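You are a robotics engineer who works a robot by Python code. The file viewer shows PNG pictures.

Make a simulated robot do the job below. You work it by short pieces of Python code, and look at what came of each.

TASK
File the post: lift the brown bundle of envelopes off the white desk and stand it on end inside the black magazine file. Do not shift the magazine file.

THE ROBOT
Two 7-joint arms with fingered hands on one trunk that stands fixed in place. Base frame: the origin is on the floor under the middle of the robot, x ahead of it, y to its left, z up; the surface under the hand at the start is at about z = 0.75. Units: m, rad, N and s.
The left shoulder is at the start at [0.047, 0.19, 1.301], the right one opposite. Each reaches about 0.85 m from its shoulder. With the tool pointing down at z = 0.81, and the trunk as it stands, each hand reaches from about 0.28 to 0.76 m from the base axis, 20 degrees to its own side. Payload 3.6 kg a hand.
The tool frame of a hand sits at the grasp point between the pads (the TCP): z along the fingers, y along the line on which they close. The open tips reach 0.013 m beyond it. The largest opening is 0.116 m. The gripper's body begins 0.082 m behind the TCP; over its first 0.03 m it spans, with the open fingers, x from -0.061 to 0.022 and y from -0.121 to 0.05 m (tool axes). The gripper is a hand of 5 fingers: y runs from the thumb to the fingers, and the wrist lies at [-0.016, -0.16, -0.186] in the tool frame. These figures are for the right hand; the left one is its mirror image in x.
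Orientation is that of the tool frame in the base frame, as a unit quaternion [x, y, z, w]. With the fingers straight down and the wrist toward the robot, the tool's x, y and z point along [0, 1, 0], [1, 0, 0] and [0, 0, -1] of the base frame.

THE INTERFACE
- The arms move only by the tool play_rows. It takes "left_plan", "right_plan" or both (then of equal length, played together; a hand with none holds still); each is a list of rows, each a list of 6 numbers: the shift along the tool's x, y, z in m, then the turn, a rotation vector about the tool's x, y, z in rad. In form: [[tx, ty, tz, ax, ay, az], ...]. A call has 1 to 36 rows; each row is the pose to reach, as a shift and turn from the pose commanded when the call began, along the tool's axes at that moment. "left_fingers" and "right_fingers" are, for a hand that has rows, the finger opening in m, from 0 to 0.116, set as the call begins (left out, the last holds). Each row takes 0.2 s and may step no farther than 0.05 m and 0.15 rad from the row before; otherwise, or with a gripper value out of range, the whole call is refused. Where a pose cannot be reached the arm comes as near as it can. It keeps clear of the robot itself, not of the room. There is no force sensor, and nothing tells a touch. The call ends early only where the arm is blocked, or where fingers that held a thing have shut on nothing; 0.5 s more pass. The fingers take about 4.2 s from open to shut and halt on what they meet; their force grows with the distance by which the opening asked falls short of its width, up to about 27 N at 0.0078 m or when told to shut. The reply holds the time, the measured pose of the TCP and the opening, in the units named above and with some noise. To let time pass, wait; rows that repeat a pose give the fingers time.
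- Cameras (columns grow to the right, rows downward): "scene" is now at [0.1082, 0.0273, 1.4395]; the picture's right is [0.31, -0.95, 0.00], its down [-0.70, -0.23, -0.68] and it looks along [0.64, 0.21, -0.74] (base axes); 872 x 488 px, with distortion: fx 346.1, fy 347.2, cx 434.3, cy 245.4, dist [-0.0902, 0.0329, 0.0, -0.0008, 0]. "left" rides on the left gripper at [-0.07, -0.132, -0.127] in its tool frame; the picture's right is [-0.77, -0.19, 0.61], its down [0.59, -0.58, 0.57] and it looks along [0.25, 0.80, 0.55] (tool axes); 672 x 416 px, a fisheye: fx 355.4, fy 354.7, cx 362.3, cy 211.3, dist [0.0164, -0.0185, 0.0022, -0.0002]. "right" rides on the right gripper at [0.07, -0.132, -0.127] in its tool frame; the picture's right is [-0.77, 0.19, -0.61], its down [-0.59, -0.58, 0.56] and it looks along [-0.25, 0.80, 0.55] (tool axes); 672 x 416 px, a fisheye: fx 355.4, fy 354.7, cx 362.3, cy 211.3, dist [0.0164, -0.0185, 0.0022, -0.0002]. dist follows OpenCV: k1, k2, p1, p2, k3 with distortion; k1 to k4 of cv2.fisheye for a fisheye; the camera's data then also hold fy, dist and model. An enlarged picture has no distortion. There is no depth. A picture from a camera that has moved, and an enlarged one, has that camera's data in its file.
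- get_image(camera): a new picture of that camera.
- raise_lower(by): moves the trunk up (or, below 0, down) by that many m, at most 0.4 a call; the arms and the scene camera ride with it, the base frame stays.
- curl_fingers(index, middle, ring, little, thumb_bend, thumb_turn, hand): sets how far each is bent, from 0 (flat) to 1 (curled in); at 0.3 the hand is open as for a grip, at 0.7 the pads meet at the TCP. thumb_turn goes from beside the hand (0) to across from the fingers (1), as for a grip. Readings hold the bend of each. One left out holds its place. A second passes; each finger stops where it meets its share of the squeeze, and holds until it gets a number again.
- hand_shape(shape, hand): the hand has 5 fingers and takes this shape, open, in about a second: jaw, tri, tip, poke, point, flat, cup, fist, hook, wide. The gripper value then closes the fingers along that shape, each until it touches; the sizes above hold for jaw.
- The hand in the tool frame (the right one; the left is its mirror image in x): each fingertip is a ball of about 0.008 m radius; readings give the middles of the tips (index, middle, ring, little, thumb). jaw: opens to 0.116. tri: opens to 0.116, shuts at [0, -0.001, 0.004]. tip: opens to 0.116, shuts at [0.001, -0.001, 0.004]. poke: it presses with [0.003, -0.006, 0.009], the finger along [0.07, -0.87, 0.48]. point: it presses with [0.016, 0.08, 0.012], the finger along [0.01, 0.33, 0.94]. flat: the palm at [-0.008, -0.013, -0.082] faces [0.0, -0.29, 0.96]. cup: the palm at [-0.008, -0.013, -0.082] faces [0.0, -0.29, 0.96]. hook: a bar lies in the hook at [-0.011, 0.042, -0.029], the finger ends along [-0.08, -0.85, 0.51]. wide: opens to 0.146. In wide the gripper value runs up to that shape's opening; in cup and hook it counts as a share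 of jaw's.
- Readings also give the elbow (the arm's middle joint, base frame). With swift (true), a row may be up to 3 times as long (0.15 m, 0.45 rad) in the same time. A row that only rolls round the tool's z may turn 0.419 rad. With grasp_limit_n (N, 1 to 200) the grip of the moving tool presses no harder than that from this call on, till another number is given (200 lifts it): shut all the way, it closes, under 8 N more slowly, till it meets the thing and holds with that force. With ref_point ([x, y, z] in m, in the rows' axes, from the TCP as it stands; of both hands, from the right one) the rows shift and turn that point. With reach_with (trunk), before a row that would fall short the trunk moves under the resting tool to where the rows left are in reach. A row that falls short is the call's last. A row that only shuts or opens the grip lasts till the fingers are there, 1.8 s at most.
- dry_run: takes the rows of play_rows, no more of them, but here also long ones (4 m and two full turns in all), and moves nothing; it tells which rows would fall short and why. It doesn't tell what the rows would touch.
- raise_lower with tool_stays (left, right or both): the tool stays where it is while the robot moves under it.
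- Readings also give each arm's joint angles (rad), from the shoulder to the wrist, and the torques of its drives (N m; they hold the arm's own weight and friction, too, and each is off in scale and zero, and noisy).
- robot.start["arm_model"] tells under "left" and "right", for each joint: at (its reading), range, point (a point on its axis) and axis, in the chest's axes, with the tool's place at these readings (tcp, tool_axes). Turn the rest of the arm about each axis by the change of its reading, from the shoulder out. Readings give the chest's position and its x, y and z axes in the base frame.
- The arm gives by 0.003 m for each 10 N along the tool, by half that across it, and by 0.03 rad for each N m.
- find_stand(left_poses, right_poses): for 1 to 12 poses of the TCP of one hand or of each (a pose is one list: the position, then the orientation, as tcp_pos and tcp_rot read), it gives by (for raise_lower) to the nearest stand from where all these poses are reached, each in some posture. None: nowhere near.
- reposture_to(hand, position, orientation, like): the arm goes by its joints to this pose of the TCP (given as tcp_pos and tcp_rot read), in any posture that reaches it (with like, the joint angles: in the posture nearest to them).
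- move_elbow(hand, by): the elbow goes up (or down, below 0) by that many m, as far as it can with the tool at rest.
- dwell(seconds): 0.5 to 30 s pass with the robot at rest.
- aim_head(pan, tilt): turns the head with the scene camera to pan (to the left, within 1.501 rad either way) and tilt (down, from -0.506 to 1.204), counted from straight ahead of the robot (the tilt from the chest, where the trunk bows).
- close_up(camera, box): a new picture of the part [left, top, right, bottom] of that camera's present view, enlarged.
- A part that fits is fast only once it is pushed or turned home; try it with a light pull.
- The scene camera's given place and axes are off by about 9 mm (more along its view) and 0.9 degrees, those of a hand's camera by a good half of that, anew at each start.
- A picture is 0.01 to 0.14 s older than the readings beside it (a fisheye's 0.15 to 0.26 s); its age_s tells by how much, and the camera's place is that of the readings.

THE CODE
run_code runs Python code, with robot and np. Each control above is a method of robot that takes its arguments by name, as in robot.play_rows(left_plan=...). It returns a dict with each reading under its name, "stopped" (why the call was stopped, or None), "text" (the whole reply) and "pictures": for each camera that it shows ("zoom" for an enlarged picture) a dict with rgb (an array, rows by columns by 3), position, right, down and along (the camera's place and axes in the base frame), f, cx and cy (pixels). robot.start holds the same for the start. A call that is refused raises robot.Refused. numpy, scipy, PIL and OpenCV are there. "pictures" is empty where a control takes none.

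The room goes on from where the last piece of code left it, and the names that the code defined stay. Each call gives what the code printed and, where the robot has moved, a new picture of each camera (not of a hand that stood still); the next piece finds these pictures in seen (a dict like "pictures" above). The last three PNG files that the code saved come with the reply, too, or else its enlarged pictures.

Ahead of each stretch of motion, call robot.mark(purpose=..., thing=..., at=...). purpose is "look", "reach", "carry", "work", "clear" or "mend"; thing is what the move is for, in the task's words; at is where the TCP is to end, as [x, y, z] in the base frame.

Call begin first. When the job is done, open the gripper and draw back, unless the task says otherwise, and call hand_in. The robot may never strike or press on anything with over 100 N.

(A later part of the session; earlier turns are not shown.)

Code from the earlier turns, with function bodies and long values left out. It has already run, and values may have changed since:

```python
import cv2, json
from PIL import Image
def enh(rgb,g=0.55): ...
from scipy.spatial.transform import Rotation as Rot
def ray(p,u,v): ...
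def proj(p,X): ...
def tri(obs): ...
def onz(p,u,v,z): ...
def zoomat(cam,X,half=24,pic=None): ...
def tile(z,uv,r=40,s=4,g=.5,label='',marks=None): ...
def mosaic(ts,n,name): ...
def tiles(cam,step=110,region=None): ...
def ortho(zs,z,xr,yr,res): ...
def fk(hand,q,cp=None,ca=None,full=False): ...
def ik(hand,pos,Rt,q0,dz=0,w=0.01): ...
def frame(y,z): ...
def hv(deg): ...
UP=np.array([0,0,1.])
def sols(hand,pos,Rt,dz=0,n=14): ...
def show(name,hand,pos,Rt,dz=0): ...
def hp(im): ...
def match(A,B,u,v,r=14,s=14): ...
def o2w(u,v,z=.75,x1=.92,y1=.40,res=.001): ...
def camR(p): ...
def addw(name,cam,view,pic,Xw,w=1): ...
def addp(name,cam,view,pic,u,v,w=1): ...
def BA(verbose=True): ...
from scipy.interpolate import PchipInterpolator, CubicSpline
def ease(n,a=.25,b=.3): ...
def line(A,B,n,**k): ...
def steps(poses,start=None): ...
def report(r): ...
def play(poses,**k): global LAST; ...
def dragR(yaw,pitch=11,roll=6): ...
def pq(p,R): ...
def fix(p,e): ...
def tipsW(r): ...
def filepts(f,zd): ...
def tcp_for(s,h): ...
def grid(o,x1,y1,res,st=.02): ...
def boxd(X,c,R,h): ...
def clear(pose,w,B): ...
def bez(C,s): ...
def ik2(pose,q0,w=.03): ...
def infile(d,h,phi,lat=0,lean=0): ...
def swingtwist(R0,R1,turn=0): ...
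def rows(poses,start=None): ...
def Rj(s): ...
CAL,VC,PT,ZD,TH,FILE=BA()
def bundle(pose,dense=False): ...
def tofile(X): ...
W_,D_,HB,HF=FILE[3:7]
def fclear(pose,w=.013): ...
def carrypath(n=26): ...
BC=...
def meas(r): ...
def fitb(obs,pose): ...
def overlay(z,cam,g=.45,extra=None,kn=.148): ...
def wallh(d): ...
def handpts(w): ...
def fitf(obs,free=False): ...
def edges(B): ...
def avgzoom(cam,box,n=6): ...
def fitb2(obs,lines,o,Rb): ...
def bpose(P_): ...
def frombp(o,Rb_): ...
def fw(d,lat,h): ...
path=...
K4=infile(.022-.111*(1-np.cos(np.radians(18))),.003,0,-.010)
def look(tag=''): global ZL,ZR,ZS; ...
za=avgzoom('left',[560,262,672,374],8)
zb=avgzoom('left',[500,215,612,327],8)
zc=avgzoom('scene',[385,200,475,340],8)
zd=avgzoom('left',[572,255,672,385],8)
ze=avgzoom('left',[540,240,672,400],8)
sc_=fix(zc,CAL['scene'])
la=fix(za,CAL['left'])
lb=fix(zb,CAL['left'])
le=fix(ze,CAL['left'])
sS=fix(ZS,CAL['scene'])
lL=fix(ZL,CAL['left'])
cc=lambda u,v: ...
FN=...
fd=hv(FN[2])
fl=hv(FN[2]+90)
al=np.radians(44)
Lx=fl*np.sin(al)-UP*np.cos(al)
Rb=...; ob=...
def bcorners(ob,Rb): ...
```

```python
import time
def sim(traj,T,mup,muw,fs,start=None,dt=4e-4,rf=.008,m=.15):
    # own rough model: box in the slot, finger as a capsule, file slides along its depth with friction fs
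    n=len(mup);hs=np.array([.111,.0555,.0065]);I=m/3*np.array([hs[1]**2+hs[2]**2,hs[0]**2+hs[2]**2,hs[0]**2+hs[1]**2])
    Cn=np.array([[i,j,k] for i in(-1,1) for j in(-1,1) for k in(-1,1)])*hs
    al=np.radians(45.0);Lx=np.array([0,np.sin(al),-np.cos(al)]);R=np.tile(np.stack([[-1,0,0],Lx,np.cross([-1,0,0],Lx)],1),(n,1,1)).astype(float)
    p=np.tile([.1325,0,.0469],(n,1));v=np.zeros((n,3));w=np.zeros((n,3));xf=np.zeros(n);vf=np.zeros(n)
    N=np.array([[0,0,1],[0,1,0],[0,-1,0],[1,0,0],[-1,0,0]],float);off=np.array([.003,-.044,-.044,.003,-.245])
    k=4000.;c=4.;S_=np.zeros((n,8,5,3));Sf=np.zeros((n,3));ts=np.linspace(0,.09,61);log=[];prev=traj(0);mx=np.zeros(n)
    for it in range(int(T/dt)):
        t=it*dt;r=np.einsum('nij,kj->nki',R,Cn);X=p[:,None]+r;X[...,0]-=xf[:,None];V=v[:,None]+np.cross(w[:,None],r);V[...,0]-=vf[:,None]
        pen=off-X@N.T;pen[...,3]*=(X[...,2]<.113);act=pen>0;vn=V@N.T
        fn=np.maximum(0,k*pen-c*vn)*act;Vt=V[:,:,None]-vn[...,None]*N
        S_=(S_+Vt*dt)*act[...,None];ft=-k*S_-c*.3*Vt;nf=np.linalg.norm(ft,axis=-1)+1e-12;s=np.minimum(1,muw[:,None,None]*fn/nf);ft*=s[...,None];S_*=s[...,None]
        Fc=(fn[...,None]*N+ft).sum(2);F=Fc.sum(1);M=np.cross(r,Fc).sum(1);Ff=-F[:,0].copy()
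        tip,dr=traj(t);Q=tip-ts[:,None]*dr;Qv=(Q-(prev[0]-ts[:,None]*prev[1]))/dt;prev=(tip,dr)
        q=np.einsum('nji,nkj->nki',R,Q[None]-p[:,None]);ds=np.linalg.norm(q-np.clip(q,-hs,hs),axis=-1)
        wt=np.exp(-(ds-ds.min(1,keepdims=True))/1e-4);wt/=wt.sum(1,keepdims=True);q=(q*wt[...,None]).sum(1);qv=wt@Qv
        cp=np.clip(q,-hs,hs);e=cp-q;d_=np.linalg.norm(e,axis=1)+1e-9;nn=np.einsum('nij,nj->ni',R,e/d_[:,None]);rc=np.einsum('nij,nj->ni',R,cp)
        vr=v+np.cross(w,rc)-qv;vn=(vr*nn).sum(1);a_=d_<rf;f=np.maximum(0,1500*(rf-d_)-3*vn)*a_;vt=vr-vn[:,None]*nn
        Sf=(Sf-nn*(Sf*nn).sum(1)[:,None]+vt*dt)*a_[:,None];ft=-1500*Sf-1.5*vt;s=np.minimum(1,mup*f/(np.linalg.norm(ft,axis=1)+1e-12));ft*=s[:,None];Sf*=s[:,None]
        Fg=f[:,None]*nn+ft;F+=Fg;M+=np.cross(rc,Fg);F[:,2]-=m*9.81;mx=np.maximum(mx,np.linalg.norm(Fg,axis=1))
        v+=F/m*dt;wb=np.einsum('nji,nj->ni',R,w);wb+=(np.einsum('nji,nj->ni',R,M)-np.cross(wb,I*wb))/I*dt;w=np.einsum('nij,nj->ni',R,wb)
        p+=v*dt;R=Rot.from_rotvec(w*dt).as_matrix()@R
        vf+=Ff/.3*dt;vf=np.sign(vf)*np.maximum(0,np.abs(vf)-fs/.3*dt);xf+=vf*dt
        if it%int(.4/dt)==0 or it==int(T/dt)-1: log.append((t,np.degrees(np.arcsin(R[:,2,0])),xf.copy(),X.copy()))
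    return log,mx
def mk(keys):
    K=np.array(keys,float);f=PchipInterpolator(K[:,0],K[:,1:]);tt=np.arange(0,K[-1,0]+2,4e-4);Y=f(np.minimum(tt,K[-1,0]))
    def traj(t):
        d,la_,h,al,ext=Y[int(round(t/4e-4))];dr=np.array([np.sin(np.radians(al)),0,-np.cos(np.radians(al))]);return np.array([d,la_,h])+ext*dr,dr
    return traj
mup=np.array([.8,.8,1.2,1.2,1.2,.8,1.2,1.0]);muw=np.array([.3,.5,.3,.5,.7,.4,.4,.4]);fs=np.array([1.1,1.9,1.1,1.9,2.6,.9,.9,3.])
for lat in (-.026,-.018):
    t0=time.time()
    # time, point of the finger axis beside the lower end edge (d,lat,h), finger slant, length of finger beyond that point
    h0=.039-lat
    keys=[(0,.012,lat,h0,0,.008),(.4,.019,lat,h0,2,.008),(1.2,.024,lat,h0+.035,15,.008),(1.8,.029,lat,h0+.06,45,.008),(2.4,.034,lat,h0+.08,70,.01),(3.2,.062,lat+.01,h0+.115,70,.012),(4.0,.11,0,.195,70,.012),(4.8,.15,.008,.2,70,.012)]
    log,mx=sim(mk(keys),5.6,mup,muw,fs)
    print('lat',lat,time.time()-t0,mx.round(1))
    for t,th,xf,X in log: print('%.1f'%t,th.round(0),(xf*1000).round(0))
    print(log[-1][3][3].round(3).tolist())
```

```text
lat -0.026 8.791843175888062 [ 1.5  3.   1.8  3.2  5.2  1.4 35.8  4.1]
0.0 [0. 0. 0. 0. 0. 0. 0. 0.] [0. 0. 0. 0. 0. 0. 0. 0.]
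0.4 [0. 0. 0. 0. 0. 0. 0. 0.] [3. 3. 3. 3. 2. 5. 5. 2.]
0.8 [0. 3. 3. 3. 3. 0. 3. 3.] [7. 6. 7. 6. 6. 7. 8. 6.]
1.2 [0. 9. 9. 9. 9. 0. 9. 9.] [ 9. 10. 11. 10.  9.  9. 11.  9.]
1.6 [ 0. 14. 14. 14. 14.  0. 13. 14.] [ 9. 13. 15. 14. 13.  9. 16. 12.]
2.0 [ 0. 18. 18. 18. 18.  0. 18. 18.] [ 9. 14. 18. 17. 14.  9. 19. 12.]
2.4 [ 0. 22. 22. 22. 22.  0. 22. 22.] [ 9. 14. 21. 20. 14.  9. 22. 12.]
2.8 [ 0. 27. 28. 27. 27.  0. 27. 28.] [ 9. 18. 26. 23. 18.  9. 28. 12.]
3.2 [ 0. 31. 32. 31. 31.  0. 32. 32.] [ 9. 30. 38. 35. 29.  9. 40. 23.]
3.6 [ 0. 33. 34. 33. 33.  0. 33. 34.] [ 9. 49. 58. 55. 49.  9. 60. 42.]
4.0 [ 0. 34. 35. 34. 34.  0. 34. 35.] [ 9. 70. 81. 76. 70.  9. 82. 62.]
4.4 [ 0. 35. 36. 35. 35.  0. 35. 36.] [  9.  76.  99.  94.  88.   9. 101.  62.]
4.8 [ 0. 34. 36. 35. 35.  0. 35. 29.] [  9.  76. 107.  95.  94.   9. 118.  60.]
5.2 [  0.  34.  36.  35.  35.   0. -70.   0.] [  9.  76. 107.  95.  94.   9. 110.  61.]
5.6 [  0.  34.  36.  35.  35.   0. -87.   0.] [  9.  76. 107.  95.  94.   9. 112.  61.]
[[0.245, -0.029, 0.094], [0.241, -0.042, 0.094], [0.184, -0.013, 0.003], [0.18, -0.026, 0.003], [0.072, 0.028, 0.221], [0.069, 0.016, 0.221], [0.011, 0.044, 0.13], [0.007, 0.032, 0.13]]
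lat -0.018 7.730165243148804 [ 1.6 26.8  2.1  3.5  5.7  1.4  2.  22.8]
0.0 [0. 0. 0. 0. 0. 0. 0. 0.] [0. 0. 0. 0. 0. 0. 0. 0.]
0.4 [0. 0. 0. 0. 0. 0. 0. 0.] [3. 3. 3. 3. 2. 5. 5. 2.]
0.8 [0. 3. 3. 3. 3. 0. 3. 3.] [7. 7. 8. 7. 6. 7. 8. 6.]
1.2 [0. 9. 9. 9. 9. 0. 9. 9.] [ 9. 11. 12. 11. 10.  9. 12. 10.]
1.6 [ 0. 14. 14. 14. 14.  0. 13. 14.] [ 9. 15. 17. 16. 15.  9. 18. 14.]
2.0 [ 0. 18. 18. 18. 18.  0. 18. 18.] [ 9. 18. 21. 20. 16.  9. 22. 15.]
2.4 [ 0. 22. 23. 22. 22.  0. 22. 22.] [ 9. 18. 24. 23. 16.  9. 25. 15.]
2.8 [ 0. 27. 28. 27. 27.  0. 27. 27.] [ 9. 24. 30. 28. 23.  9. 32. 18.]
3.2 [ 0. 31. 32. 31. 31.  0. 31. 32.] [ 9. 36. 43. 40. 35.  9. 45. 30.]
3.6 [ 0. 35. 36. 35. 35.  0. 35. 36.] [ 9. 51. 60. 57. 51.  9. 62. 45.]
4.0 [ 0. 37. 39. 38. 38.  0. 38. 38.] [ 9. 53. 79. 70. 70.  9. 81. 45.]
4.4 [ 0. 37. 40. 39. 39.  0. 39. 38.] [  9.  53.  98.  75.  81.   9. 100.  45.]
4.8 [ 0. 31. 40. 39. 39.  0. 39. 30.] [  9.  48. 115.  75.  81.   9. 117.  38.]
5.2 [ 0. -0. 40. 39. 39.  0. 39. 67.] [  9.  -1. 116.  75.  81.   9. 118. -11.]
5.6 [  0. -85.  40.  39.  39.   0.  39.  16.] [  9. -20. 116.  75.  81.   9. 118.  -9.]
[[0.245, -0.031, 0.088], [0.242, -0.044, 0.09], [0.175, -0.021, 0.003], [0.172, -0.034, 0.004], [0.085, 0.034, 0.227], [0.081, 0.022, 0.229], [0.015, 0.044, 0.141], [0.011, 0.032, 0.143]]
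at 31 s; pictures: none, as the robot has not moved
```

```python
def arc(th,y,ell=.205):
    t=np.radians(th);eta=.0346-y-.0113
    return .245-.088*np.sin(t)-ell*np.cos(t)+eta*np.sin(t),.003+ell*np.sin(t)+eta*np.cos(t)
mup=np.array([.8,.8,1.2,1.2,1.2,1.0,1.5,1.0]);muw=np.array([.3,.5,.3,.5,.7,.4,.4,.4]);fs=np.array([1.4,1.9,1.1,1.9,2.6,1.3,.9,3.])
for lat,y1 in ((-.026,-.026),(-.022,-.022),(-.022,-.008),(-.015,-.015)):
    h0=.039-lat
    keys=[(0,.012,lat,h0,0,.010),(.4,.018,lat,h0,2,.010),(1.2,.021,lat,h0+.035,15,.010),(1.8,.025,lat,h0+.06,45,.010)]
    for i,th in enumerate((24,32,42,52,62,72,80)):
        y=lat+(y1-lat)*i/6;d,h=arc(th,y);e=.012;al=70
        keys.append((2.4+.5*i,d+.016+.001*i-e*np.sin(np.radians(al)),y,h+e*np.cos(np.radians(al)),al,e))
    log,mx=sim(mk(keys),6.4,mup,muw,fs)
    print('lat',lat,y1,mx.round(1))
    for t,th,xf,X in log[3::2]: print('%.1f'%t,th.round(0),(xf*1000).round(0))
    print(log[-1][3][3].round(3).tolist())
```

```text
lat -0.026 -0.026 [ 1.9 32.6  1.6 59.5 39.5 28.4  1.5  nan]
1.2 [9. 9. 9. 9. 9. 9. 9. 9.] [8. 7. 8. 7. 6. 7. 8. 6.]
2.0 [17. 17. 18. 18. 18. 17. 17. 18.] [17. 15. 19. 16. 14. 17. 21. 12.]
2.8 [24. 24. 25. 24. 24. 24. 24. 25.] [32. 29. 39. 30. 29. 33. 41. 21.]
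3.6 [33. 34. 40. 34. 34. 34. 38. 35.] [32. 29. 43. 30. 29. 33. 49. 21.]
4.4 [ 1. 31. 51. 30. 31. 30. 50. 33.] [29. 15. 57. 28. 22. 28. 62. 30.]
5.2 [  0. -45.  55. -78. -79. -83.  54.  76.] [  29.  -24.   94. -105.  -44.  -23.   99.  -76.]
6.0 [  0. -46.  55. -78. -79. -90.  54.  nan] [  29.  -13.  105. -105.  -32.  -23.  111.   nan]
[[0.097, 0.042, 0.22], [0.097, 0.03, 0.223], [0.208, 0.044, 0.22], [0.208, 0.031, 0.223], [0.098, -0.004, 0.003], [0.098, -0.017, 0.006], [0.209, -0.003, 0.003], [0.209, -0.015, 0.006]]
lat -0.022 -0.022 [ 1.9  nan  1.7 34.   nan 24.3  1.5 55.4]
1.2 [9. 9. 9. 9. 9. 9. 9. 9.] [8. 7. 8. 7. 6. 8. 9. 6.]
2.0 [17. 17. 18. 18. 18. 17. 17. 18.] [19. 16. 20. 17. 15. 18. 22. 13.]
2.8 [24. 24. 26. 25. 25. 24. 24. 25.] [33. 29. 38. 30. 29. 33. 41. 23.]
3.6 [34. 34. 39. 35. 35. 34. 38. 35.] [33. 29. 43. 30. 29. 33. 47. 23.]
4.4 [36. 38. 51. 40. 40. 40. 51. 35.] [33. 29. 58. 30. 29. 33. 60. 23.]
5.2 [  0. -62.  56.  32.  63.  74.  55.  71.] [  26.  171.   92.  -90.  150.  -73.   95. -100.]
6.0 [ 0. nan 56. 32. nan 88. 55. 71.] [  26.   nan  103.  -90.   nan  -73.  106. -100.]
[[0.057, -0.004, 0.013], [0.058, -0.016, 0.01], [0.0, -0.031, 0.105], [0.002, -0.043, 0.102], [0.246, -0.004, 0.129], [0.248, -0.016, 0.126], [0.19, -0.031, 0.221], [0.191, -0.043, 0.218]]
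lat -0.022 -0.008 [63.1  9.6  1.8  nan 27.4  5.9  1.7  6.6]
1.2 [9. 9. 9. 9. 9. 9. 9. 9.] [8. 7. 8. 7. 6. 8. 9. 6.]
2.0 [17. 17. 18. 18. 18. 17. 17. 18.] [19. 16. 20. 17. 15. 18. 22. 13.]
2.8 [24. 24. 25. 24. 24. 24. 24. 25.] [34. 31. 38. 32. 30. 35. 40. 23.]
3.6 [34. 34. 36. 35. 35. 34. 35. 35.] [34. 31. 46. 33. 31. 38. 49. 23.]
4.4 [39. 39. 45. 41. 41. 40. 44. 40.] [34. 31. 65. 33. 31. 38. 68. 23.]
5.2 [-12. -52.  48.  19.  -9. -59.  47.  -0.] [-18.  45. 100.  31.  17. -17. 103. -86.]
6.0 [-0. 80. 48. nan  9. 58. 48.  0.] [ -30.   70.  109.   nan  210. -203.  113.  -86.]
[[nan, nan, nan], [nan, nan, nan], [nan, nan, nan], [nan, nan, nan], [nan, nan, nan], [nan, nan, nan], [nan, nan, nan], [nan, nan, nan]]
lat -0.015 -0.015 [34.3  nan  1.8  nan 35.6 36.6  1.6 23.3]
1.2 [9. 9. 9. 9. 9. 9. 9. 9.] [ 9.  8.  9.  8.  7.  9. 10.  7.]
2.0 [17. 18. 18. 18. 18. 17. 17. 18.] [21. 18. 22. 19. 17. 20. 23. 16.]
2.8 [25. 25. 26. 25. 25. 25. 25. 25.] [35. 30. 36. 31. 29. 34. 40. 25.]
3.6 [35. 35. 40. 35. 35. 35. 39. 36.] [35. 30. 42. 31. 29. 34. 44. 25.]
4.4 [40. 40. 52. 41. 41. 41. 51. 40.] [35. 30. 54. 31. 29. 34. 57. 25.]
5.2 [-59.  69.  58. -40. -19.  51.  57.  -0.] [-27.  12.  84.  49. -57. -73.  89. -41.]
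6.0 [-61.  nan  58.  nan -19. -45.  57.   0.] [ -17.   nan   95.   nan  -57. -132.  100.  -41.]
[[nan, nan, nan], [nan, nan, nan], [nan, nan, nan], [nan, nan, nan], [nan, nan, nan], [nan, nan, nan], [nan, nan, nan], [nan, nan, nan]]
at 31 s; pictures: none, as the robot has not moved
```

```python
def rel(X,tip,xf):
    c=X.mean(0);R=np.stack([X[4]-X[0],X[2]-X[0],X[1]-X[0]],1);R/=np.linalg.norm(R,axis=0);return (tip-[xf,0,0]-c)@R
lat=y1=-.022;h0=.039-lat
keys=[(0,.012,lat,h0,0,.010),(.4,.018,lat,h0,2,.010),(1.2,.021,lat,h0+.035,15,.010),(1.8,.025,lat,h0+.06,45,.010)]
for i,th in enumerate((24,32,42,52,62,72,80)):
    y=lat+(y1-lat)*i/6;d,h=arc(th,y);e=.012;al=70
    keys.append((2.4+.5*i,d+.016+.001*i-e*np.sin(np.radians(al)),y,h+e*np.cos(np.radians(al)),al,e))
tr=mk(keys);log,mx=sim(tr,4.4,mup,muw,fs)
for j in (3,2):
  for t,th,xf,X in log: print('%.1f'%t,th[j].round(0),(xf[j]*1000).round(0),'tip',(tr(t)[0]*1000).round(0),'rel',(rel(X[j],tr(t)[0],xf[j])*1000).round(0),(X[j][[0,3,5,7]]*1000).round(0).astype(int).tolist())
```

```text
0.0 0.0 0.0 tip [ 12. -22.  51.] rel [121. -18.  13.] [[244, -35, 91], [244, 35, 3], [22, -44, 82], [22, 35, 3]]
0.4 0.0 2.0 tip [ 18. -22.  51.] rel [117. -19.  12.] [[245, -35, 90], [245, 35, 3], [23, -44, 81], [23, 35, 3]]
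0.8 3.0 5.0 tip [ 21. -22.  64.] rel [116. -19.  12.] [[246, -35, 90], [241, 35, 3], [23, -44, 93], [19, 35, 15]]
1.2 9.0 7.0 tip [ 24. -22.  86.] rel [115. -19.  13.] [[246, -35, 90], [232, 34, 3], [25, -43, 116], [13, 35, 38]]
1.6 14.0 11.0 tip [ 29. -22. 106.] rel [114. -19.  13.] [[246, -35, 90], [224, 32, 3], [28, -42, 135], [9, 34, 57]]
2.0 18.0 17.0 tip [ 39. -22. 119.] rel [111. -20.  14.] [[246, -35, 90], [219, 31, 3], [31, -40, 148], [8, 35, 70]]
2.4 20.0 30.0 tip [ 56. -22. 128.] rel [109. -22.  14.] [[246, -35, 90], [216, 29, 3], [34, -39, 157], [7, 34, 78]]
2.8 25.0 30.0 tip [ 63. -22. 145.] rel [106. -24.  14.] [[245, -34, 89], [208, 26, 3], [40, -36, 174], [6, 34, 95]]
3.2 30.0 30.0 tip [ 75. -22. 165.] rel [102. -28.  14.] [[245, -34, 89], [200, 21, 3], [49, -32, 193], [7, 34, 113]]
3.6 35.0 30.0 tip [ 90. -22. 182.] rel [ 95. -35.  14.] [[245, -33, 88], [191, 14, 3], [59, -25, 209], [9, 33, 129]]
4.0 38.0 30.0 tip [109. -22. 195.] rel [ 86. -44.  14.] [[245, -33, 88], [184, 6, 3], [68, -18, 221], [11, 33, 140]]
4.4 40.0 30.0 tip [131. -22. 205.] rel [ 75. -58.  14.] [[245, -32, 87], [178, -3, 3], [75, -9, 228], [13, 32, 146]]
0.0 0.0 0.0 tip [ 12. -22.  51.] rel [121. -18.  13.] [[244, -35, 91], [244, 35, 3], [22, -44, 82], [22, 35, 3]]
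0.4 0.0 2.0 tip [ 18. -22.  51.] rel [118. -19.  12.] [[245, -35, 90], [245, 35, 3], [23, -44, 81], [23, 35, 3]]
0.8 3.0 5.0 tip [ 21. -22.  64.] rel [117. -19.  12.] [[245, -35, 90], [240, 35, 3], [23, -44, 93], [19, 35, 16]]
1.2 9.0 8.0 tip [ 24. -22.  86.] rel [116. -19.  13.] [[245, -35, 90], [232, 34, 3], [25, -43, 116], [12, 35, 38]]
1.6 14.0 12.0 tip [ 29. -22. 106.] rel [115. -19.  13.] [[245, -35, 90], [224, 32, 3], [28, -43, 135], [9, 34, 57]]
2.0 18.0 20.0 tip [ 39. -22. 119.] rel [114. -18.  13.] [[245, -34, 89], [218, 31, 3], [31, -42, 148], [7, 33, 70]]
2.4 20.0 36.0 tip [ 56. -22. 128.] rel [114. -18.  13.] [[245, -34, 89], [214, 30, 3], [34, -42, 157], [6, 32, 79]]
2.8 26.0 38.0 tip [ 63. -22. 145.] rel [114. -19.  14.] [[245, -35, 84], [207, 32, 3], [41, -42, 173], [7, 34, 99]]
3.2 32.0 40.0 tip [ 75. -22. 165.] rel [113. -19.  14.] [[245, -35, 79], [198, 32, 3], [53, -42, 190], [10, 35, 122]]
3.6 39.0 43.0 tip [ 90. -22. 182.] rel [112. -19.  14.] [[245, -35, 73], [189, 32, 3], [67, -42, 206], [17, 35, 143]]
4.0 45.0 49.0 tip [109. -22. 195.] rel [111. -19.  14.] [[245, -35, 66], [182, 33, 3], [83, -42, 217], [26, 35, 160]]
4.4 51.0 57.0 tip [131. -22. 205.] rel [111. -19.  14.] [[245, -35, 59], [177, 33, 3], [98, -42, 225], [36, 35, 174]]
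at 31 s; pictures: none, as the robot has not moved
```

```python
def arc2(th,s=.018):
    # tip centre on the end face, s from the upper corner; bundle pivots on the back wall and swings edgewise
    t=np.radians(th);hc=min(.087,.111*np.cos(t));w=hc/np.cos(t);e=s*w/.111
    return .245-.230*np.cos(t)-e*np.sin(t),.003+hc+.230*np.sin(t)-e*np.cos(t)
mup=np.array([.8,.8,1.2,1.2,1.2,1.0,1.5,1.0,1.,1.]);muw=np.array([.3,.5,.3,.5,.7,.4,.4,.4,.6,.8]);fs=np.array([1.4,1.9,1.1,1.9,2.6,1.3,.9,3.,2.,3.])
for lat,y1,dh,adv in ((-.026,-.026,-.004,.3),(-.026,-.02,-.012,.3),(-.026,-.026,.002,.3),(-.018,-.018,-.004,.3),(-.026,-.026,-.004,.6)):
    h0=.0505-lat+dh;s=(.09-h0)/.087*.111
    keys=[(0,.012,lat,h0,0,0),(.4,.019,lat,h0,0,0)]
    for i,th in enumerate((8,16,24,32,40,48,56)):
        d,h=arc2(th,s);keys.append((.9+.5*i,d+.004+adv*th/1000,lat+(y1-lat)*i/6,h,0,0))
    k=keys[-1];keys+=[(k[0]+.3,)+k[1:],(k[0]+.8,k[1]-.012,k[2],k[3]+.012,0,0)]
    tr=mk(keys);log,mx=sim(tr,5.4,mup,muw,fs)
    print('lat',lat,y1,dh,adv,mx.round(1))
    for t,th,xf,X in [log[i] for i in (4,7,10,-1)]: print('%.1f'%t,th.round(0),(xf*1000).round(0),(rel(X[3],tr(t)[0],xf[3])*1000).round(0))
    print((log[-1][3][3][[0,3,5,7]]*1000).round(0).tolist())
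```

```text
lat -0.026 -0.026 -0.004 0.3 [ 1.9  2.3  1.6  2.3 37.4  1.8  1.2  3.4  2.5 61.5]
1.6 [20. 20. 20. 20. 20. 20.  0. 20. 20. 20.] [8. 8. 9. 8. 7. 8. 5. 7. 8. 7.] [118. -36.   1.]
2.8 [ 0. 30.  0. 33. 40. -0.  0.  8. 41. 40.] [ 8.  9.  8. 10. 10.  9.  5.  8. 11. 10.] [114. -58. -17.]
4.0 [ 0. 25.  0. 27. 60. -0.  0. -0. 58. 59.] [ 8.  3.  8.  0. 11.  9.  5.  8. 11. 13.] [  71. -113.  -77.]
5.4 [  0.  25.   0.  27. -86.  -0.   0.  -0.  22.  84.] [   8.    3.    8.    0.  -32.    9.    5.    8.  -24. -145.] [  87. -116.  -81.]
[[240.0, -35.0, 81.0], [201.0, 35.0, 3.0], [38.0, -44.0, 172.0], [3.0, 35.0, 102.0]]
lat -0.026 -0.02 -0.012 0.3 [ 1.9  2.4  1.6  nan 73.9  1.8  1.2  3.4  2.5 34. ]
1.6 [19. 20. 20. 20. 20. 20. -0. 20. 20. 20.] [8. 8. 9. 8. 7. 8. 5. 7. 8. 7.] [118. -30.   7.]
2.8 [-0. 37.  0. 37. 39.  0. -0. 28. 39. 39.] [ 8. 10.  9. 10. 10.  9.  5.  8. 11. 10.] [119. -37.   3.]
4.0 [-0. 54.  0. 55. 58.  0. -0. -0. 59. 57.] [ 8. 11.  9. 10. 14.  9.  5.  7. 11. 16.] [119. -39.   1.]
5.4 [ -0.   0.   0.  nan -75.   0.  -0.  -0. -40. -80.] [  8.  -7.   9.  nan -92.   9.   5.   7.  96. -80.] [nan nan nan]
[[nan, nan, nan], [nan, nan, nan], [nan, nan, nan], [nan, nan, nan]]
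lat -0.026 -0.026 0.002 0.3 [ 1.9  2.3  1.6  2.3 13.9  1.8  1.2  3.4 37.8 67.3]
1.6 [20. 20. 20. 20. 20. 20. -0. 20. 20. 20.] [8. 8. 8. 8. 7. 8. 5. 7. 8. 7.] [118. -40.  -3.]
2.8 [ 0. 20.  0. 24. 41.  0. -0. -0. 39. 41.] [ 8.  7.  8.  3. 10.  9.  5.  8. 10.  9.] [103. -88. -52.]
4.0 [ 0. 18.  0. 22. 59.  0. -0. -0. 57. 60.] [ 8.  7.  8.  2. 10.  9.  5.  8. 10. 10.] [  61. -124.  -89.]
5.4 [  0.  18.   0.  22.  42.   0.  -0.  -0. -36. -74.] [  8.   7.   8.   2. -39.   9.   5.   8. -78. -95.] [  76. -129.  -94.]
[[241.0, -35.0, 84.0], [208.0, 35.0, 3.0], [32.0, -44.0, 159.0], [3.0, 35.0, 86.0]]
lat -0.018 -0.018 -0.004 0.3 [ 1.9  2.4  1.6  2.4 54.9  1.9  1.2  3.4  9.8  3.6]
1.6 [18. 20. 20. 20. 20. 20. -0. 20. 20. 20.] [8. 8. 8. 8. 7. 8. 5. 7. 8. 7.] [118. -24.   1.]
2.8 [ 0. 31.  0. 30. 40.  0. -0. 11. 40. 40.] [ 7.  8.  8. 11. 11.  9.  5.  8. 11. 10.] [109. -54. -23.]
4.0 [ 0. 24.  0. 24. 59.  0. -0.  0. 59. 58.] [ 7.  2.  8. -1. 13.  9.  5.  8. 11. 14.] [  71. -106.  -82.]
5.4 [  0.  24.   0.  24. -83.   0.  -0.   0.  32.  49.] [   7.    2.    8.   -1.  -68.    9.    5.    8. -199.   14.] [  87. -110.  -86.]
[[241.0, -35.0, 82.0], [205.0, 35.0, 3.0], [35.0, -44.0, 165.0], [3.0, 35.0, 93.0]]
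lat -0.026 -0.026 -0.004 0.6 [ 1.9  2.3  1.6  2.3 55.2  1.8  1.5  3.4  2.4 59.9]
1.6 [19. 20. 20. 20. 20. 20. 19. 20. 20. 20.] [14. 14. 14. 14. 13. 14. 15. 13. 14. 12.] [118. -36.   1.]
2.8 [ 0. 38.  0. 39. 40. 19. 16. 25. 41. 40.] [15. 20. 15. 20. 22. 17. 17. 16. 22. 21.] [119. -42.  -2.]
4.0 [ 0. 58.  0. 58. 61.  0.  0.  0. 61. 59.] [15. 20. 15. 20. 25. 17. 17. 16. 22. 28.] [119. -45.  -4.]
5.4 [  0.  16.   0.  27. -85.   0.   0.   0.  59.   0.] [ 15.  -5.  15.  -9. -24.  17.  17.  16.  22. -33.] [  65. -123.  -88.]
[[240.0, -35.0, 80.0], [200.0, 35.0, 3.0], [39.0, -44.0, 174.0], [3.0, 35.0, 105.0]]
at 31 s; pictures: none, as the robot has not moved
```

```python
zh1=robot.close_up(camera='scene',box=[385,120,500,225])['pictures']['zoom']
zh2=robot.close_up(camera='left',box=[540,190,672,322])['pictures']['zoom']
zh3=robot.close_up(camera='right',box=[310,125,510,325])['pictures']['zoom']
for n_,z in (('a',zh1),('b',zh2),('c',zh3)): Image.fromarray(enh(z['rgb'],.6)).save(n_+'.png')
```

```text
at 31 s; pictures: a.png, b.png, c.png
```

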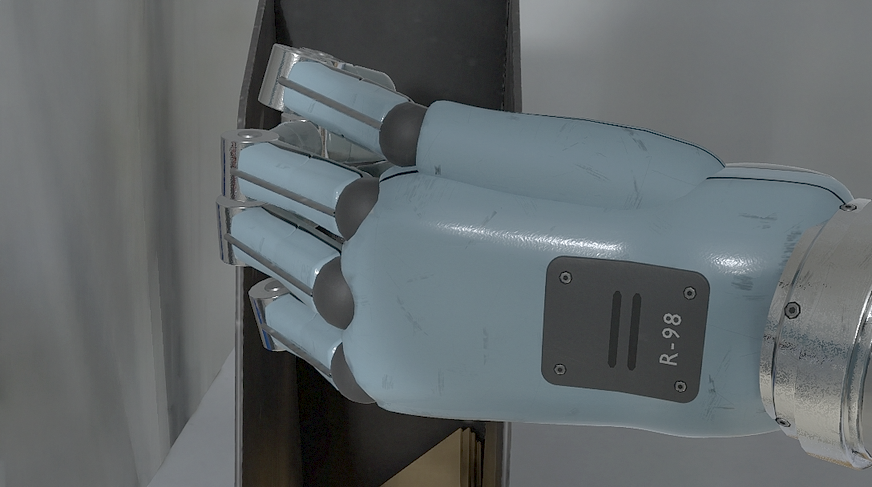

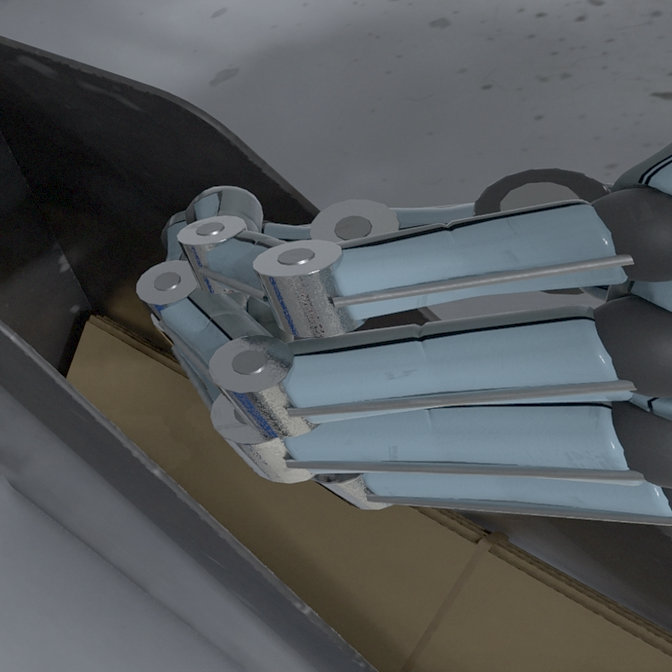

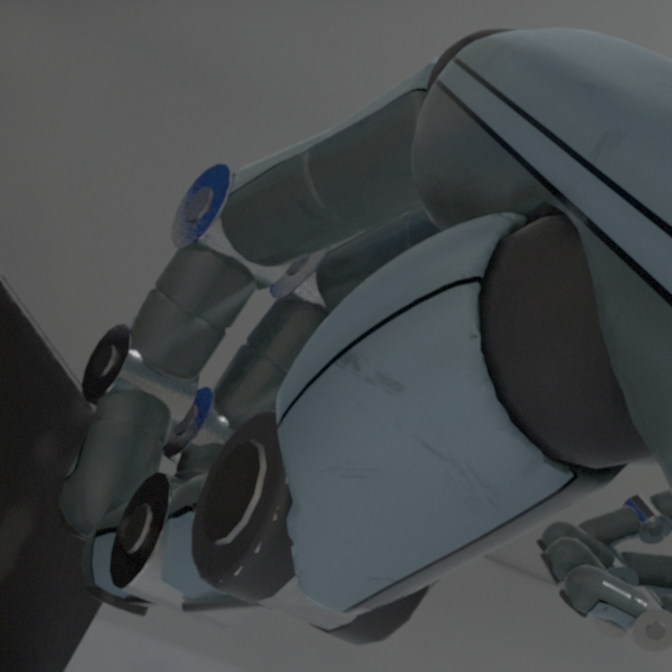

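```python
h1=fix(zh1,CAL['scene']);h2=fix(zh2,CAL['left']);h3=fix(zh3,CAL['right']);pm,Rm=meas(LAST)
tt=lambda X:(X-pm)@Rm
for nm,o in {'ringPIP':[(h1,257,134),(h2,250,363)],'littlePIP':[(h1,292,48),(h2,297,258)],'ringMCP':[(h1,367,209),(h2,648,345)],'littleMCP':[(h1,410,134),(h2,640,238)],'indexPIP':[(h1,282,348),(h3,199,206)],'indexMCP':[(h1,362,370),(h3,487,95)]}.items():
    X,e=tri(o);print(nm,tt(X),e)
def onx(p,uv,x):
    c,d=ray(p,*uv);c=tt(c);d=d@Rm;return c+d*(x-c[0])/d[0]
print('idx PIP',onx(h3,(199,206),.020),'DIP',onx(h3,(108,362),.018),'ringDIP',onx(h2,(167,281),-.036))
for w in (.008,.01,.012): print(w,'IP',onx(h3,(139,528),w),onx(h2,(353,228),-w),'MCP',onx(h3,(233,493),w+.003),onx(h2,(540,205),-w-.003))
print('px per mm scene',h1['f']/((pm-h1['position'])@h1['along'])/1000,'left',h2['f']/((pm-h2['position'])@h2['along'])/1000)
for k in ('left',):
    z=robot.close_up(camera='left',box=[215,125,415,325])['pictures']['zoom'];zo=z;Image.fromarray(enh(z['rgb'],.6)).save('a.png')
    zo2=robot.close_up(camera='left',box=[235,236,415,416])['pictures']['zoom'];Image.fromarray(enh(zo2['rgb'],.6)).save('b.png')
```

```text
ringPIP [-0.0364  0.0417 -0.0329] [0.0007, 0.0007]
littlePIP [-0.0642  0.0298 -0.0479] [0.0008, 0.0008]
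ringMCP [-0.0313  0.0124 -0.0847] [0.0004, 0.0004]
littleMCP [-0.0501  0.0016 -0.084 ] [0.0001, 0.0001]
indexPIP [ 0.0257  0.0353 -0.0348] [0.0024, 0.0024]
indexMCP [ 0.0124  0.0146 -0.0879] [0.0004, 0.0004]
idx PIP [ 0.02    0.0478 -0.026 ] DIP [ 0.018   0.0216 -0.0034] ringDIP [-0.036   0.0269 -0.0035]
0.008 IP [ 0.008  -0.0174 -0.0128] [-0.008  -0.0178 -0.0132] MCP [ 0.011  -0.0302 -0.0413] [-0.011  -0.031  -0.0458]
0.01 IP [ 0.01   -0.021  -0.0166] [-0.01   -0.0165 -0.0146] MCP [ 0.013  -0.0336 -0.0443] [-0.013  -0.0296 -0.047 ]
0.012 IP [ 0.012  -0.0246 -0.0204] [-0.012  -0.0152 -0.016 ] MCP [ 0.015  -0.037  -0.0474] [-0.015  -0.0281 -0.0481]
px per mm scene 3.1617884831540124 left 3.5694224081287125
at 31 s; pictures: a.png, b.png
```

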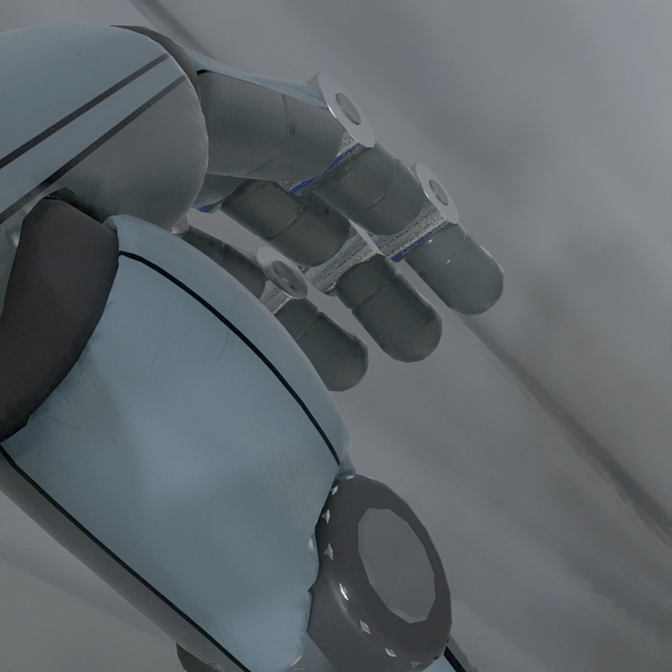

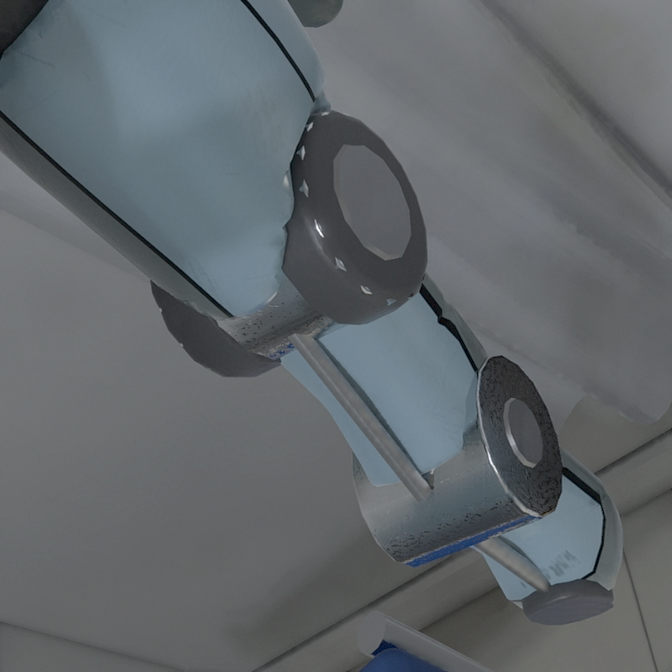

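```python
mup=np.array([.8,.8,1.2,1.2,1.2,1.0,1.5,1.0,1.,1.]);muw=np.array([.3,.5,.3,.5,.7,.4,.4,.4,.6,.8]);fs=np.array([1.4,1.9,1.1,1.9,2.6,1.3,.9,3.,2.,3.])
for lat,dl,below in ((-.022,0,.006),(-.014,0,.006),(-.014,.006,.006),(-.014,0,.016)):
    h0=.039-lat-below
    keys=[(0,.012,lat,h0,0,0),(.4,.019,lat,h0,2,0),(1.2,.025,lat,h0+.04,12,0),(1.8,.031,lat,h0+.066,35,0),(2.4,.039,lat,.13,70,0),(3.0,.046,lat+dl*.2,.145,88,0),(3.6,.054,lat+dl*.5,.16,90,0),(4.2,.063,lat+dl*.8,.175,90,0),(4.8,.074,lat+dl,.19,90,0)]
    tr=mk(keys);log,mx=sim(tr,5.0,mup,muw,fs)
    print('lat',lat,dl,below,mx.round(1))
    for t,th,xf,X in [log[i] for i in (4,6,8,9,10,11,12)]: print('%.1f'%t,th.round(0),(xf*1000).round(0),(rel(X[3],tr(t)[0],xf[3])*1000).round(0),(X[3][[3,5,7]]*1000).round(0).astype(int).tolist())
```

```text
lat -0.022 0 0.006 [2.  2.5 1.7 2.5 3.2 1.9 1.5 3.4 2.6 3.7]
1.6 [15. 15. 15. 15. 15. 15. 15. 16. 15. 16.] [13. 12. 13. 12. 11. 13. 14. 11. 12. 11.] [116. -21.  11.] [[222, 32, 3], [29, -42, 140], [8, 33, 62]]
2.4 [19. 20. 20. 20. 20. 20. 19. 20. 20. 20.] [21. 20. 21. 20. 19. 21. 21. 18. 20. 18.] [116. -21.  11.] [[216, 29, 3], [33, -42, 156], [6, 32, 77]]
3.2 [25. 24. 26. 25. 25. 25. 25. 25. 25. 25.] [25. 24. 24. 25. 23. 25. 26. 19. 24. 19.] [116. -20.  12.] [[206, 25, 3], [41, -40, 176], [5, 29, 97]]
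3.6 [29. 27. 30. 28. 28. 28. 28. 28. 28. 28.] [25. 24. 24. 27. 26. 27. 28. 19. 27. 19.] [116. -20.  12.] [[201, 23, 3], [46, -39, 186], [6, 28, 107]]
4.0 [33. 30. 34. 31. 31. 32. 32. 30. 31. 30.] [25. 24. 24. 29. 27. 28. 29. 19. 28. 19.] [115. -19.  12.] [[196, 20, 3], [51, -38, 196], [6, 25, 117]]
4.4 [37. 32. 38. 34. 32. 36. 36. 33. 32. 33.] [25. 24. 24. 31. 27. 28. 29. 19. 28. 19.] [115. -19.  12.] [[190, 15, 3], [58, -37, 206], [7, 23, 128]]
4.8 [41. 34. 42. 37. 34. 38. 39. 35. 34. 35.] [25. 24. 24. 32. 27. 28. 29. 19. 28. 19.] [114. -24.  14.] [[187, 14, 3], [63, -32, 213], [9, 25, 135]]
lat -0.014 0 0.006 [2.  2.5 1.7 2.5 3.3 2.  1.6 3.5 2.7 3.7]
1.6 [ 0. 15. 15. 15. 15. 15. 15. 15. 15. 15.] [ 8. 14. 15. 14. 13. 15. 16. 13. 14. 13.] [116. -10.  11.] [[223, 32, 3], [29, -42, 139], [9, 34, 61]]
2.4 [ 0. 22. 22. 22. 22. 22. 22. 22. 22. 22.] [ 8. 21. 22. 21. 20. 22. 23. 15. 21. 16.] [116.  -9.  12.] [[212, 28, 3], [36, -40, 164], [6, 32, 85]]
3.2 [ 0. 27. 29. 27. 28. 27. 28. 28. 27. 27.] [ 8. 22. 24. 26. 25. 27. 27. 15. 26. 16.] [115.  -9.  12.] [[203, 24, 3], [45, -38, 184], [6, 29, 105]]
3.6 [ 0. 30. 33. 30. 29. 31. 31. 31. 29. 30.] [ 8. 22. 25. 28. 26. 28. 28. 15. 27. 16.] [115.  -8.  12.] [[198, 21, 3], [50, -37, 194], [6, 28, 115]]
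4.0 [ 0. 32. 36. 34. 32. 35. 35. 33. 32. 33.] [ 8. 22. 25. 30. 26. 28. 28. 15. 27. 16.] [115.  -8.  12.] [[192, 17, 3], [56, -35, 204], [7, 26, 126]]
4.4 [ 0. 35. 40. 35. 34. 38. 38. 36. 34. 35.] [ 8. 22. 25. 30. 26. 28. 28. 15. 27. 16.] [114. -17.  14.] [[190, 15, 3], [59, -29, 209], [9, 30, 129]]
4.8 [ 0. 37. 44. 37. 36. 42. 42. 38. 36. 37.] [ 8. 22. 25. 30. 26. 28. 28. 15. 27. 16.] [113. -23.  14.] [[188, 14, 3], [63, -25, 214], [11, 33, 135]]
lat -0.014 0.006 0.006 [2.  2.5 1.7 2.5 3.3 2.  1.6 3.5 2.7 3.7]
1.6 [ 0. 15. 15. 15. 15. 15. 15. 15. 15. 15.] [ 8. 14. 15. 14. 13. 15. 16. 13. 14. 13.] [116. -10.  11.] [[223, 32, 3], [29, -42, 139], [9, 34, 61]]
2.4 [ 0. 22. 22. 22. 22. 22. 22. 22. 22. 22.] [ 8. 21. 22. 21. 20. 22. 23. 15. 21. 16.] [116.  -9.  12.] [[212, 28, 3], [36, -40, 164], [6, 32, 85]]
3.2 [ 0. 27. 28. 27. 28. 27. 28. 28. 27. 27.] [ 8. 24. 25. 26. 24. 26. 27. 15. 25. 18.] [115.  -9.  12.] [[203, 24, 3], [45, -37, 184], [6, 31, 105]]
3.6 [ 0. 30. 31. 30. 30. 31. 31. 31. 30. 30.] [ 8. 25. 27. 28. 25. 28. 28. 15. 26. 19.] [115.  -8.  12.] [[198, 21, 3], [50, -34, 194], [7, 31, 115]]
4.0 [ 0. 33. 35. 34. 33. 34. 34. 34. 33. 33.] [ 8. 26. 28. 29. 25. 29. 29. 15. 26. 19.] [115.  -8.  13.] [[193, 18, 3], [56, -31, 204], [8, 30, 125]]
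4.4 [ 0. 36. 38. 36. 36. 38. 38. 37. 36. 36.] [ 8. 26. 29. 29. 25. 30. 30. 15. 26. 19.] [114. -12.  13.] [[189, 15, 3], [62, -26, 212], [10, 33, 133]]
4.8 [ 0. 38. 42. 39. 38. 42. 41. 39. 38. 38.] [ 8. 26. 30. 29. 25. 30. 31. 15. 26. 19.] [112. -15.  14.] [[184, 10, 3], [69, -22, 221], [12, 33, 142]]
lat -0.014 0 0.016 [2.  2.5 1.7 2.5 3.2 2.  1.6 3.5 2.7 3.7]
1.6 [14. 15. 15. 15. 15. 14. 14. 15. 15. 15.] [12. 10. 11. 10.  9. 11. 12.  9. 10.  8.] [110.  -4.  16.] [[224, 32, 3], [28, -42, 137], [9, 34, 59]]
2.4 [23. 23. 24. 23. 23. 23. 24. 23. 23. 23.] [12. 10. 12. 11.  9. 12. 14.  9. 10.  8.] [105. -10.  14.] [[210, 28, 3], [38, -38, 169], [6, 34, 90]]
3.2 [28. 28. 30. 29. 29. 29. 29. 29. 29. 29.] [12. 10. 12. 11.  9. 12. 16.  9. 10.  8.] [101. -13.  14.] [[201, 23, 3], [47, -33, 189], [7, 34, 110]]
3.6 [31. 31. 33. 32. 32. 31. 33. 32. 31. 31.] [12. 10. 12. 11.  9. 12. 16.  9. 10.  8.] [ 99. -15.  14.] [[197, 20, 3], [52, -30, 198], [8, 33, 119]]
4.0 [34. 34. 37. 34. 34. 34. 36. 34. 34. 34.] [12. 10. 12. 11.  9. 12. 16.  9. 10.  8.] [ 98. -18.  14.] [[192, 16, 3], [58, -27, 207], [9, 33, 128]]
4.4 [36. 36. 41. 37. 37. 37. 40. 37. 36. 36.] [12. 10. 12. 11.  9. 12. 16.  9. 10.  8.] [ 97. -22.  14.] [[187, 12, 3], [64, -23, 215], [10, 33, 136]]
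4.8 [38. 38. 45. 39. 39. 39. 45. 39. 38. 38.] [12. 10. 12. 11.  9. 12. 16.  9. 10.  8.] [ 96. -27.  14.] [[183, 7, 3], [70, -19, 222], [12, 33, 142]]
at 31 s; pictures: none, as the robot has not moved
```

```python
def sim2(caps,T,mup,muw,fs,dt=4e-4,m=.15,init=None):
    n=len(mup);hs=np.array([.111,.0555,.0065]);I=m/3*np.array([hs[1]**2+hs[2]**2,hs[0]**2+hs[2]**2,hs[0]**2+hs[1]**2])
    Cn=np.array([[i,j,k] for i in(-1,1) for j in(-1,1) for k in(-1,1)])*hs
    al=np.radians(45.0);Lx=np.array([0,np.sin(al),-np.cos(al)]);R=np.stack([[-1,0,0],Lx,np.cross([-1,0,0],Lx)],1);p=[.1325,0,.0469]
    if init is not None: p,R=init
    R=np.tile(R,(n,1,1)).astype(float);p=np.tile(p,(n,1)).astype(float);v=np.zeros((n,3));w=np.zeros((n,3));xf=np.zeros(n);vf=np.zeros(n)
    N=np.array([[0,0,1],[0,1,0],[0,-1,0],[1,0,0],[-1,0,0]],float);off=np.array([.003,-.044,-.044,.003,-.245])
    fixed=[(np.array([.148,s*.046,.309]),np.array([.6,0,.8]),.247) for s in(-1,1)]+[(np.array([.001,.046,.111]),np.array([0,1.,0]),.092)]
    ts=np.linspace(0,1,81);QF=np.array([a-ts[:,None]*L*b for a,b,L in fixed]);getQ=lambda t:np.array([a-ts[:,None]*.1*b for a,b in caps(t)])
    prev=getQ(0);nc=len(prev)+3;rad=np.r_[[.008]*(nc-3),[.002]*3];mu=np.c_[np.tile(mup[:,None],nc-3),np.tile(muw[:,None],3)];isf=np.r_[[0]*(nc-3),[1]*3];kk=np.where(isf,4000,1500)
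    k=4000.;c=4.;S_=np.zeros((n,8,5,3));Sf=np.zeros((n,nc,3));log=[];mx=np.zeros(n)
    for it in range(int(T/dt)):
        t=it*dt;r=np.einsum('nij,kj->nki',R,Cn);X=p[:,None]+r;X[...,0]-=xf[:,None];V=v[:,None]+np.cross(w[:,None],r);V[...,0]-=vf[:,None]
        pen=off-X@N.T;pen[...,3]*=(X[...,2]<.111)&(X[...,0]>0);ins=X[...,2]<.111+1.338*X[...,0];pen[...,1]*=ins;pen[...,2]*=ins;act=(pen>0)&(pen<.004)
        vn=V@N.T;fn=np.maximum(0,k*pen-c*vn)*act;Vt=V[:,:,None]-vn[...,None]*N
        S_=(S_+Vt*dt)*act[...,None];ft=-k*S_-c*.3*Vt;s=np.minimum(1,muw[:,None,None]*fn/(np.linalg.norm(ft,axis=-1)+1e-12));ft*=s[...,None];S_*=s[...,None]
        Fc=(fn[...,None]*N+ft).sum(2);F=Fc.sum(1);M=np.cross(r,Fc).sum(1);Ff=-F[:,0].copy()
        Q=getQ(t);Qv=np.r_[(Q-prev)/dt,QF*0];prev=Q;Q=np.r_[Q,QF][None]-p[:,None,None];Q[...,0]+=xf[:,None,None]*isf[:,None]
        q=Q@R[:,None];ds=np.linalg.norm(q-np.clip(q,-hs,hs),axis=-1)
        wt=np.exp(-(ds-ds.min(2,keepdims=True))/1e-4);wt/=wt.sum(2,keepdims=True);q=(q*wt[...,None]).sum(2);qv=np.einsum('nck,ckj->ncj',wt,Qv);qv[...,0]+=vf[:,None]*isf
        cp=np.clip(q,-hs,hs);e=cp-q;d_=np.linalg.norm(e,axis=2)+1e-9;nn=np.einsum('nij,ncj->nci',R,e/d_[...,None]);rc=np.einsum('nij,ncj->nci',R,cp)
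        vr=v[:,None]+np.cross(w[:,None],rc)-qv;vn=(vr*nn).sum(2);a_=d_<rad;f=np.maximum(0,kk*(rad-d_)-3*vn)*a_;vt=vr-vn[...,None]*nn
        Sf=(Sf-nn*(Sf*nn).sum(2)[...,None]+vt*dt)*a_[...,None];ft=-1500*Sf-1.5*vt;s=np.minimum(1,mu*f/(np.linalg.norm(ft,axis=2)+1e-12));ft*=s[...,None];Sf*=s[...,None]
        Fg=f[...,None]*nn+ft;F+=Fg.sum(1);M+=np.cross(rc,Fg).sum(1);Ff-=(Fg[...,0]*isf).sum(1);F[:,2]-=m*9.81;mx=np.maximum(mx,np.linalg.norm(Fg[:,:-3],axis=2).max(1))
        v+=F/m*dt;wb=np.einsum('nji,nj->ni',R,w);wb+=(np.einsum('nji,nj->ni',R,M)-np.cross(wb,I*wb))/I*dt;w=np.einsum('nij,nj->ni',R,wb)
        p+=v*dt;R=Rot.from_rotvec(w*dt).as_matrix()@R
        vf+=Ff/.3*dt;vf=np.sign(vf)*np.maximum(0,np.abs(vf)-fs/.3*dt);xf+=vf*dt
        if it%int(.4/dt)==0 or it==int(T/dt)-1: log.append((t,np.degrees(np.arcsin(np.clip(R[:,2,0],-1,1))),xf.copy(),X.copy()))
    return log,mx
lat=-.014;h0=.037
for dl in (0,-.012):
    kR=[(0,.012,lat,h0,0,0),(.4,.019,lat,h0,2,0),(1.2,.025,lat,h0+.04,12,0),(1.8,.031,lat,h0+.066,35,0),(2.4,.039,lat,.13,70,0),(3.0,.046,lat+dl*.2,.145,88,0),(3.6,.054,lat+dl*.5,.16,90,0),(4.2,.063,lat+dl*.8,.175,90,0),(4.8,.072,lat+dl,.188,90,0),(6.0,.072,lat+dl,.188,90,0),(6.6,.02,lat+dl-.02,.2,90,0)]
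    kL=[(0,-.02,0,.124,90,0),(4.8,-.02,0,.124,90,0),(5.4,.032,0,.120,75,0),(5.8,.037,0,.127,75,0),(6.6,.037,0,.127,75,0),(7.4,.052,0,.155,70,0),(8.2,.08,0,.18,65,0),(9.2,.125,0,.19,60,0),(9.6,.125,0,.19,60,0),(10.2,.08,0,.22,60,0)]
    tR=mk(kR);tL=mk(kL)
    caps=lambda t:[tR(min(t,7))]+[(tL(t)[0]+[0,y,0],tL(t)[1]) for y in (.027,.007,-.013)]
    log,mx=sim2(caps,10.8,mup,muw,fs);print(dl,mx.round(1))
    for t,th,xf,X in log[12::2]: print('%.1f'%t,th.round(0),(xf*1000).round(0),(X[3][[0,3,5,7]]*1000).round(0).astype(int).tolist())
```

```text
0 [2.2 2.6 1.7 2.5 3.2 2.  1.6 3.5 2.7 4. ]
4.8 [37. 37. 43. 38. 38. 38. 42. 38. 37. 37.] [12. 10. 12. 10.  9. 12. 16.  9. 10.  8.] [[245, -33, 86], [184, 9, 3], [68, -20, 220], [12, 33, 141]]
5.6 [38. 38. 43. 39. 39. 38. 42. 39. 38. 38.] [12. 12. 12. 10.  9. 12. 16.  9. 11. 10.] [[245, -33, 86], [184, 10, 3], [69, -20, 221], [12, 34, 142]]
6.4 [38. 39. 38. 40. 40. 40. 38. 40. 40. 40.] [12. 12. 12. 10.  9. 12. 16.  9. 11. 10.] [[245, -33, 84], [182, 12, 3], [72, -22, 222], [14, 34, 146]]
7.2 [44. 46. 45. 47. 47. 45. 44. 45. 47. 46.] [12. 12. 12. 10.  9. 12. 16.  9. 11. 10.] [[245, -34, 71], [177, 23, 3], [88, -33, 228], [26, 34, 165]]
8.0 [58. 58. 58. 58. 59. 58. 56. 59. 58. 58.] [13. 12. 13. 10.  9. 12. 17.  9. 11. 10.] [[245, -35, 49], [171, 35, 3], [120, -44, 233], [54, 35, 192]]
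8.8 [65. 65. 65. 66. 67. 65. 63. 69. 66. 64.] [34. 33. 35. 31. 27. 34. 42. 21. 32. 35.] [[245, -35, 38], [166, 35, 3], [147, -44, 237], [76, 35, 206]]
9.6 [67. 67. 67. 68. 69. 67. 64. 71. 67. 65.] [42. 41. 43. 39. 36. 42. 51. 27. 40. 45.] [[245, -35, 36], [165, 35, 3], [153, -44, 238], [81, 35, 208]]
10.4 [67. 67. 67. 68. 69. 67. 64. 71. 67. 65.] [42. 41. 43. 39. 36. 42. 51. 27. 40. 45.] [[245, -35, 36], [165, 35, 3], [153, -44, 238], [81, 35, 208]]
-0.012 [3.  3.5 1.7 3.2 4.1 2.7 1.6 4.4 3.6 5.9]
4.8 [34. 34. 43. 35. 34. 34. 43. 34. 34. 34.] [12. 10. 12. 10.  9. 12. 14.  9. 10.  8.] [[245, -33, 88], [191, 16, 3], [59, -26, 209], [9, 33, 129]]
5.6 [34. 34. 43. 35. 35. 35. 43. 35. 35. 35.] [22. 21. 12. 17. 17. 20. 14. 16. 19. 16.] [[245, -33, 85], [191, 19, 3], [60, -29, 208], [11, 34, 132]]
6.4 [36. 36. 38. 37. 36. 36. 38. 37. 36. 36.] [22. 22. 12. 18. 18. 20. 14. 16. 19. 17.] [[245, -34, 80], [190, 25, 3], [63, -34, 208], [13, 34, 136]]
7.2 [42. 42. 45. 43. 43. 43. 44. 44. 43. 43.] [22. 22. 12. 18. 18. 20. 14. 16. 19. 21.] [[245, -35, 66], [186, 35, 3], [77, -44, 212], [24, 35, 155]]
8.0 [54. 54. 58. 56. 56. 55. 57. 56. 55. 54.] [23. 24. 12. 18. 18. 23. 15. 16. 20. 30.] [[245, -35, 52], [174, 35, 3], [113, -44, 230], [49, 35, 187]]
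8.8 [62. 61. 65. 63. 63. 61. 64. 64. 62. 60.] [45. 49. 34. 42. 41. 49. 39. 35. 45. 60.] [[245, -35, 43], [168, 35, 3], [135, -44, 236], [66, 35, 200]]
9.6 [63. 62. 67. 64. 64. 62. 65. 66. 63. 61.] [54. 58. 43. 51. 51. 57. 48. 43. 53. 70.] [[245, -35, 41], [167, 35, 3], [139, -44, 236], [69, 35, 202]]
10.4 [63. 62. 67. 64. 64. 62. 65. 66. 63. 68.] [54. 58. 43. 51. 51. 57. 48. 43. 53. 70.] [[245, -35, 41], [167, 35, 3], [139, -44, 236], [69, 35, 202]]
at 31 s; pictures: none, as the robot has not moved
```

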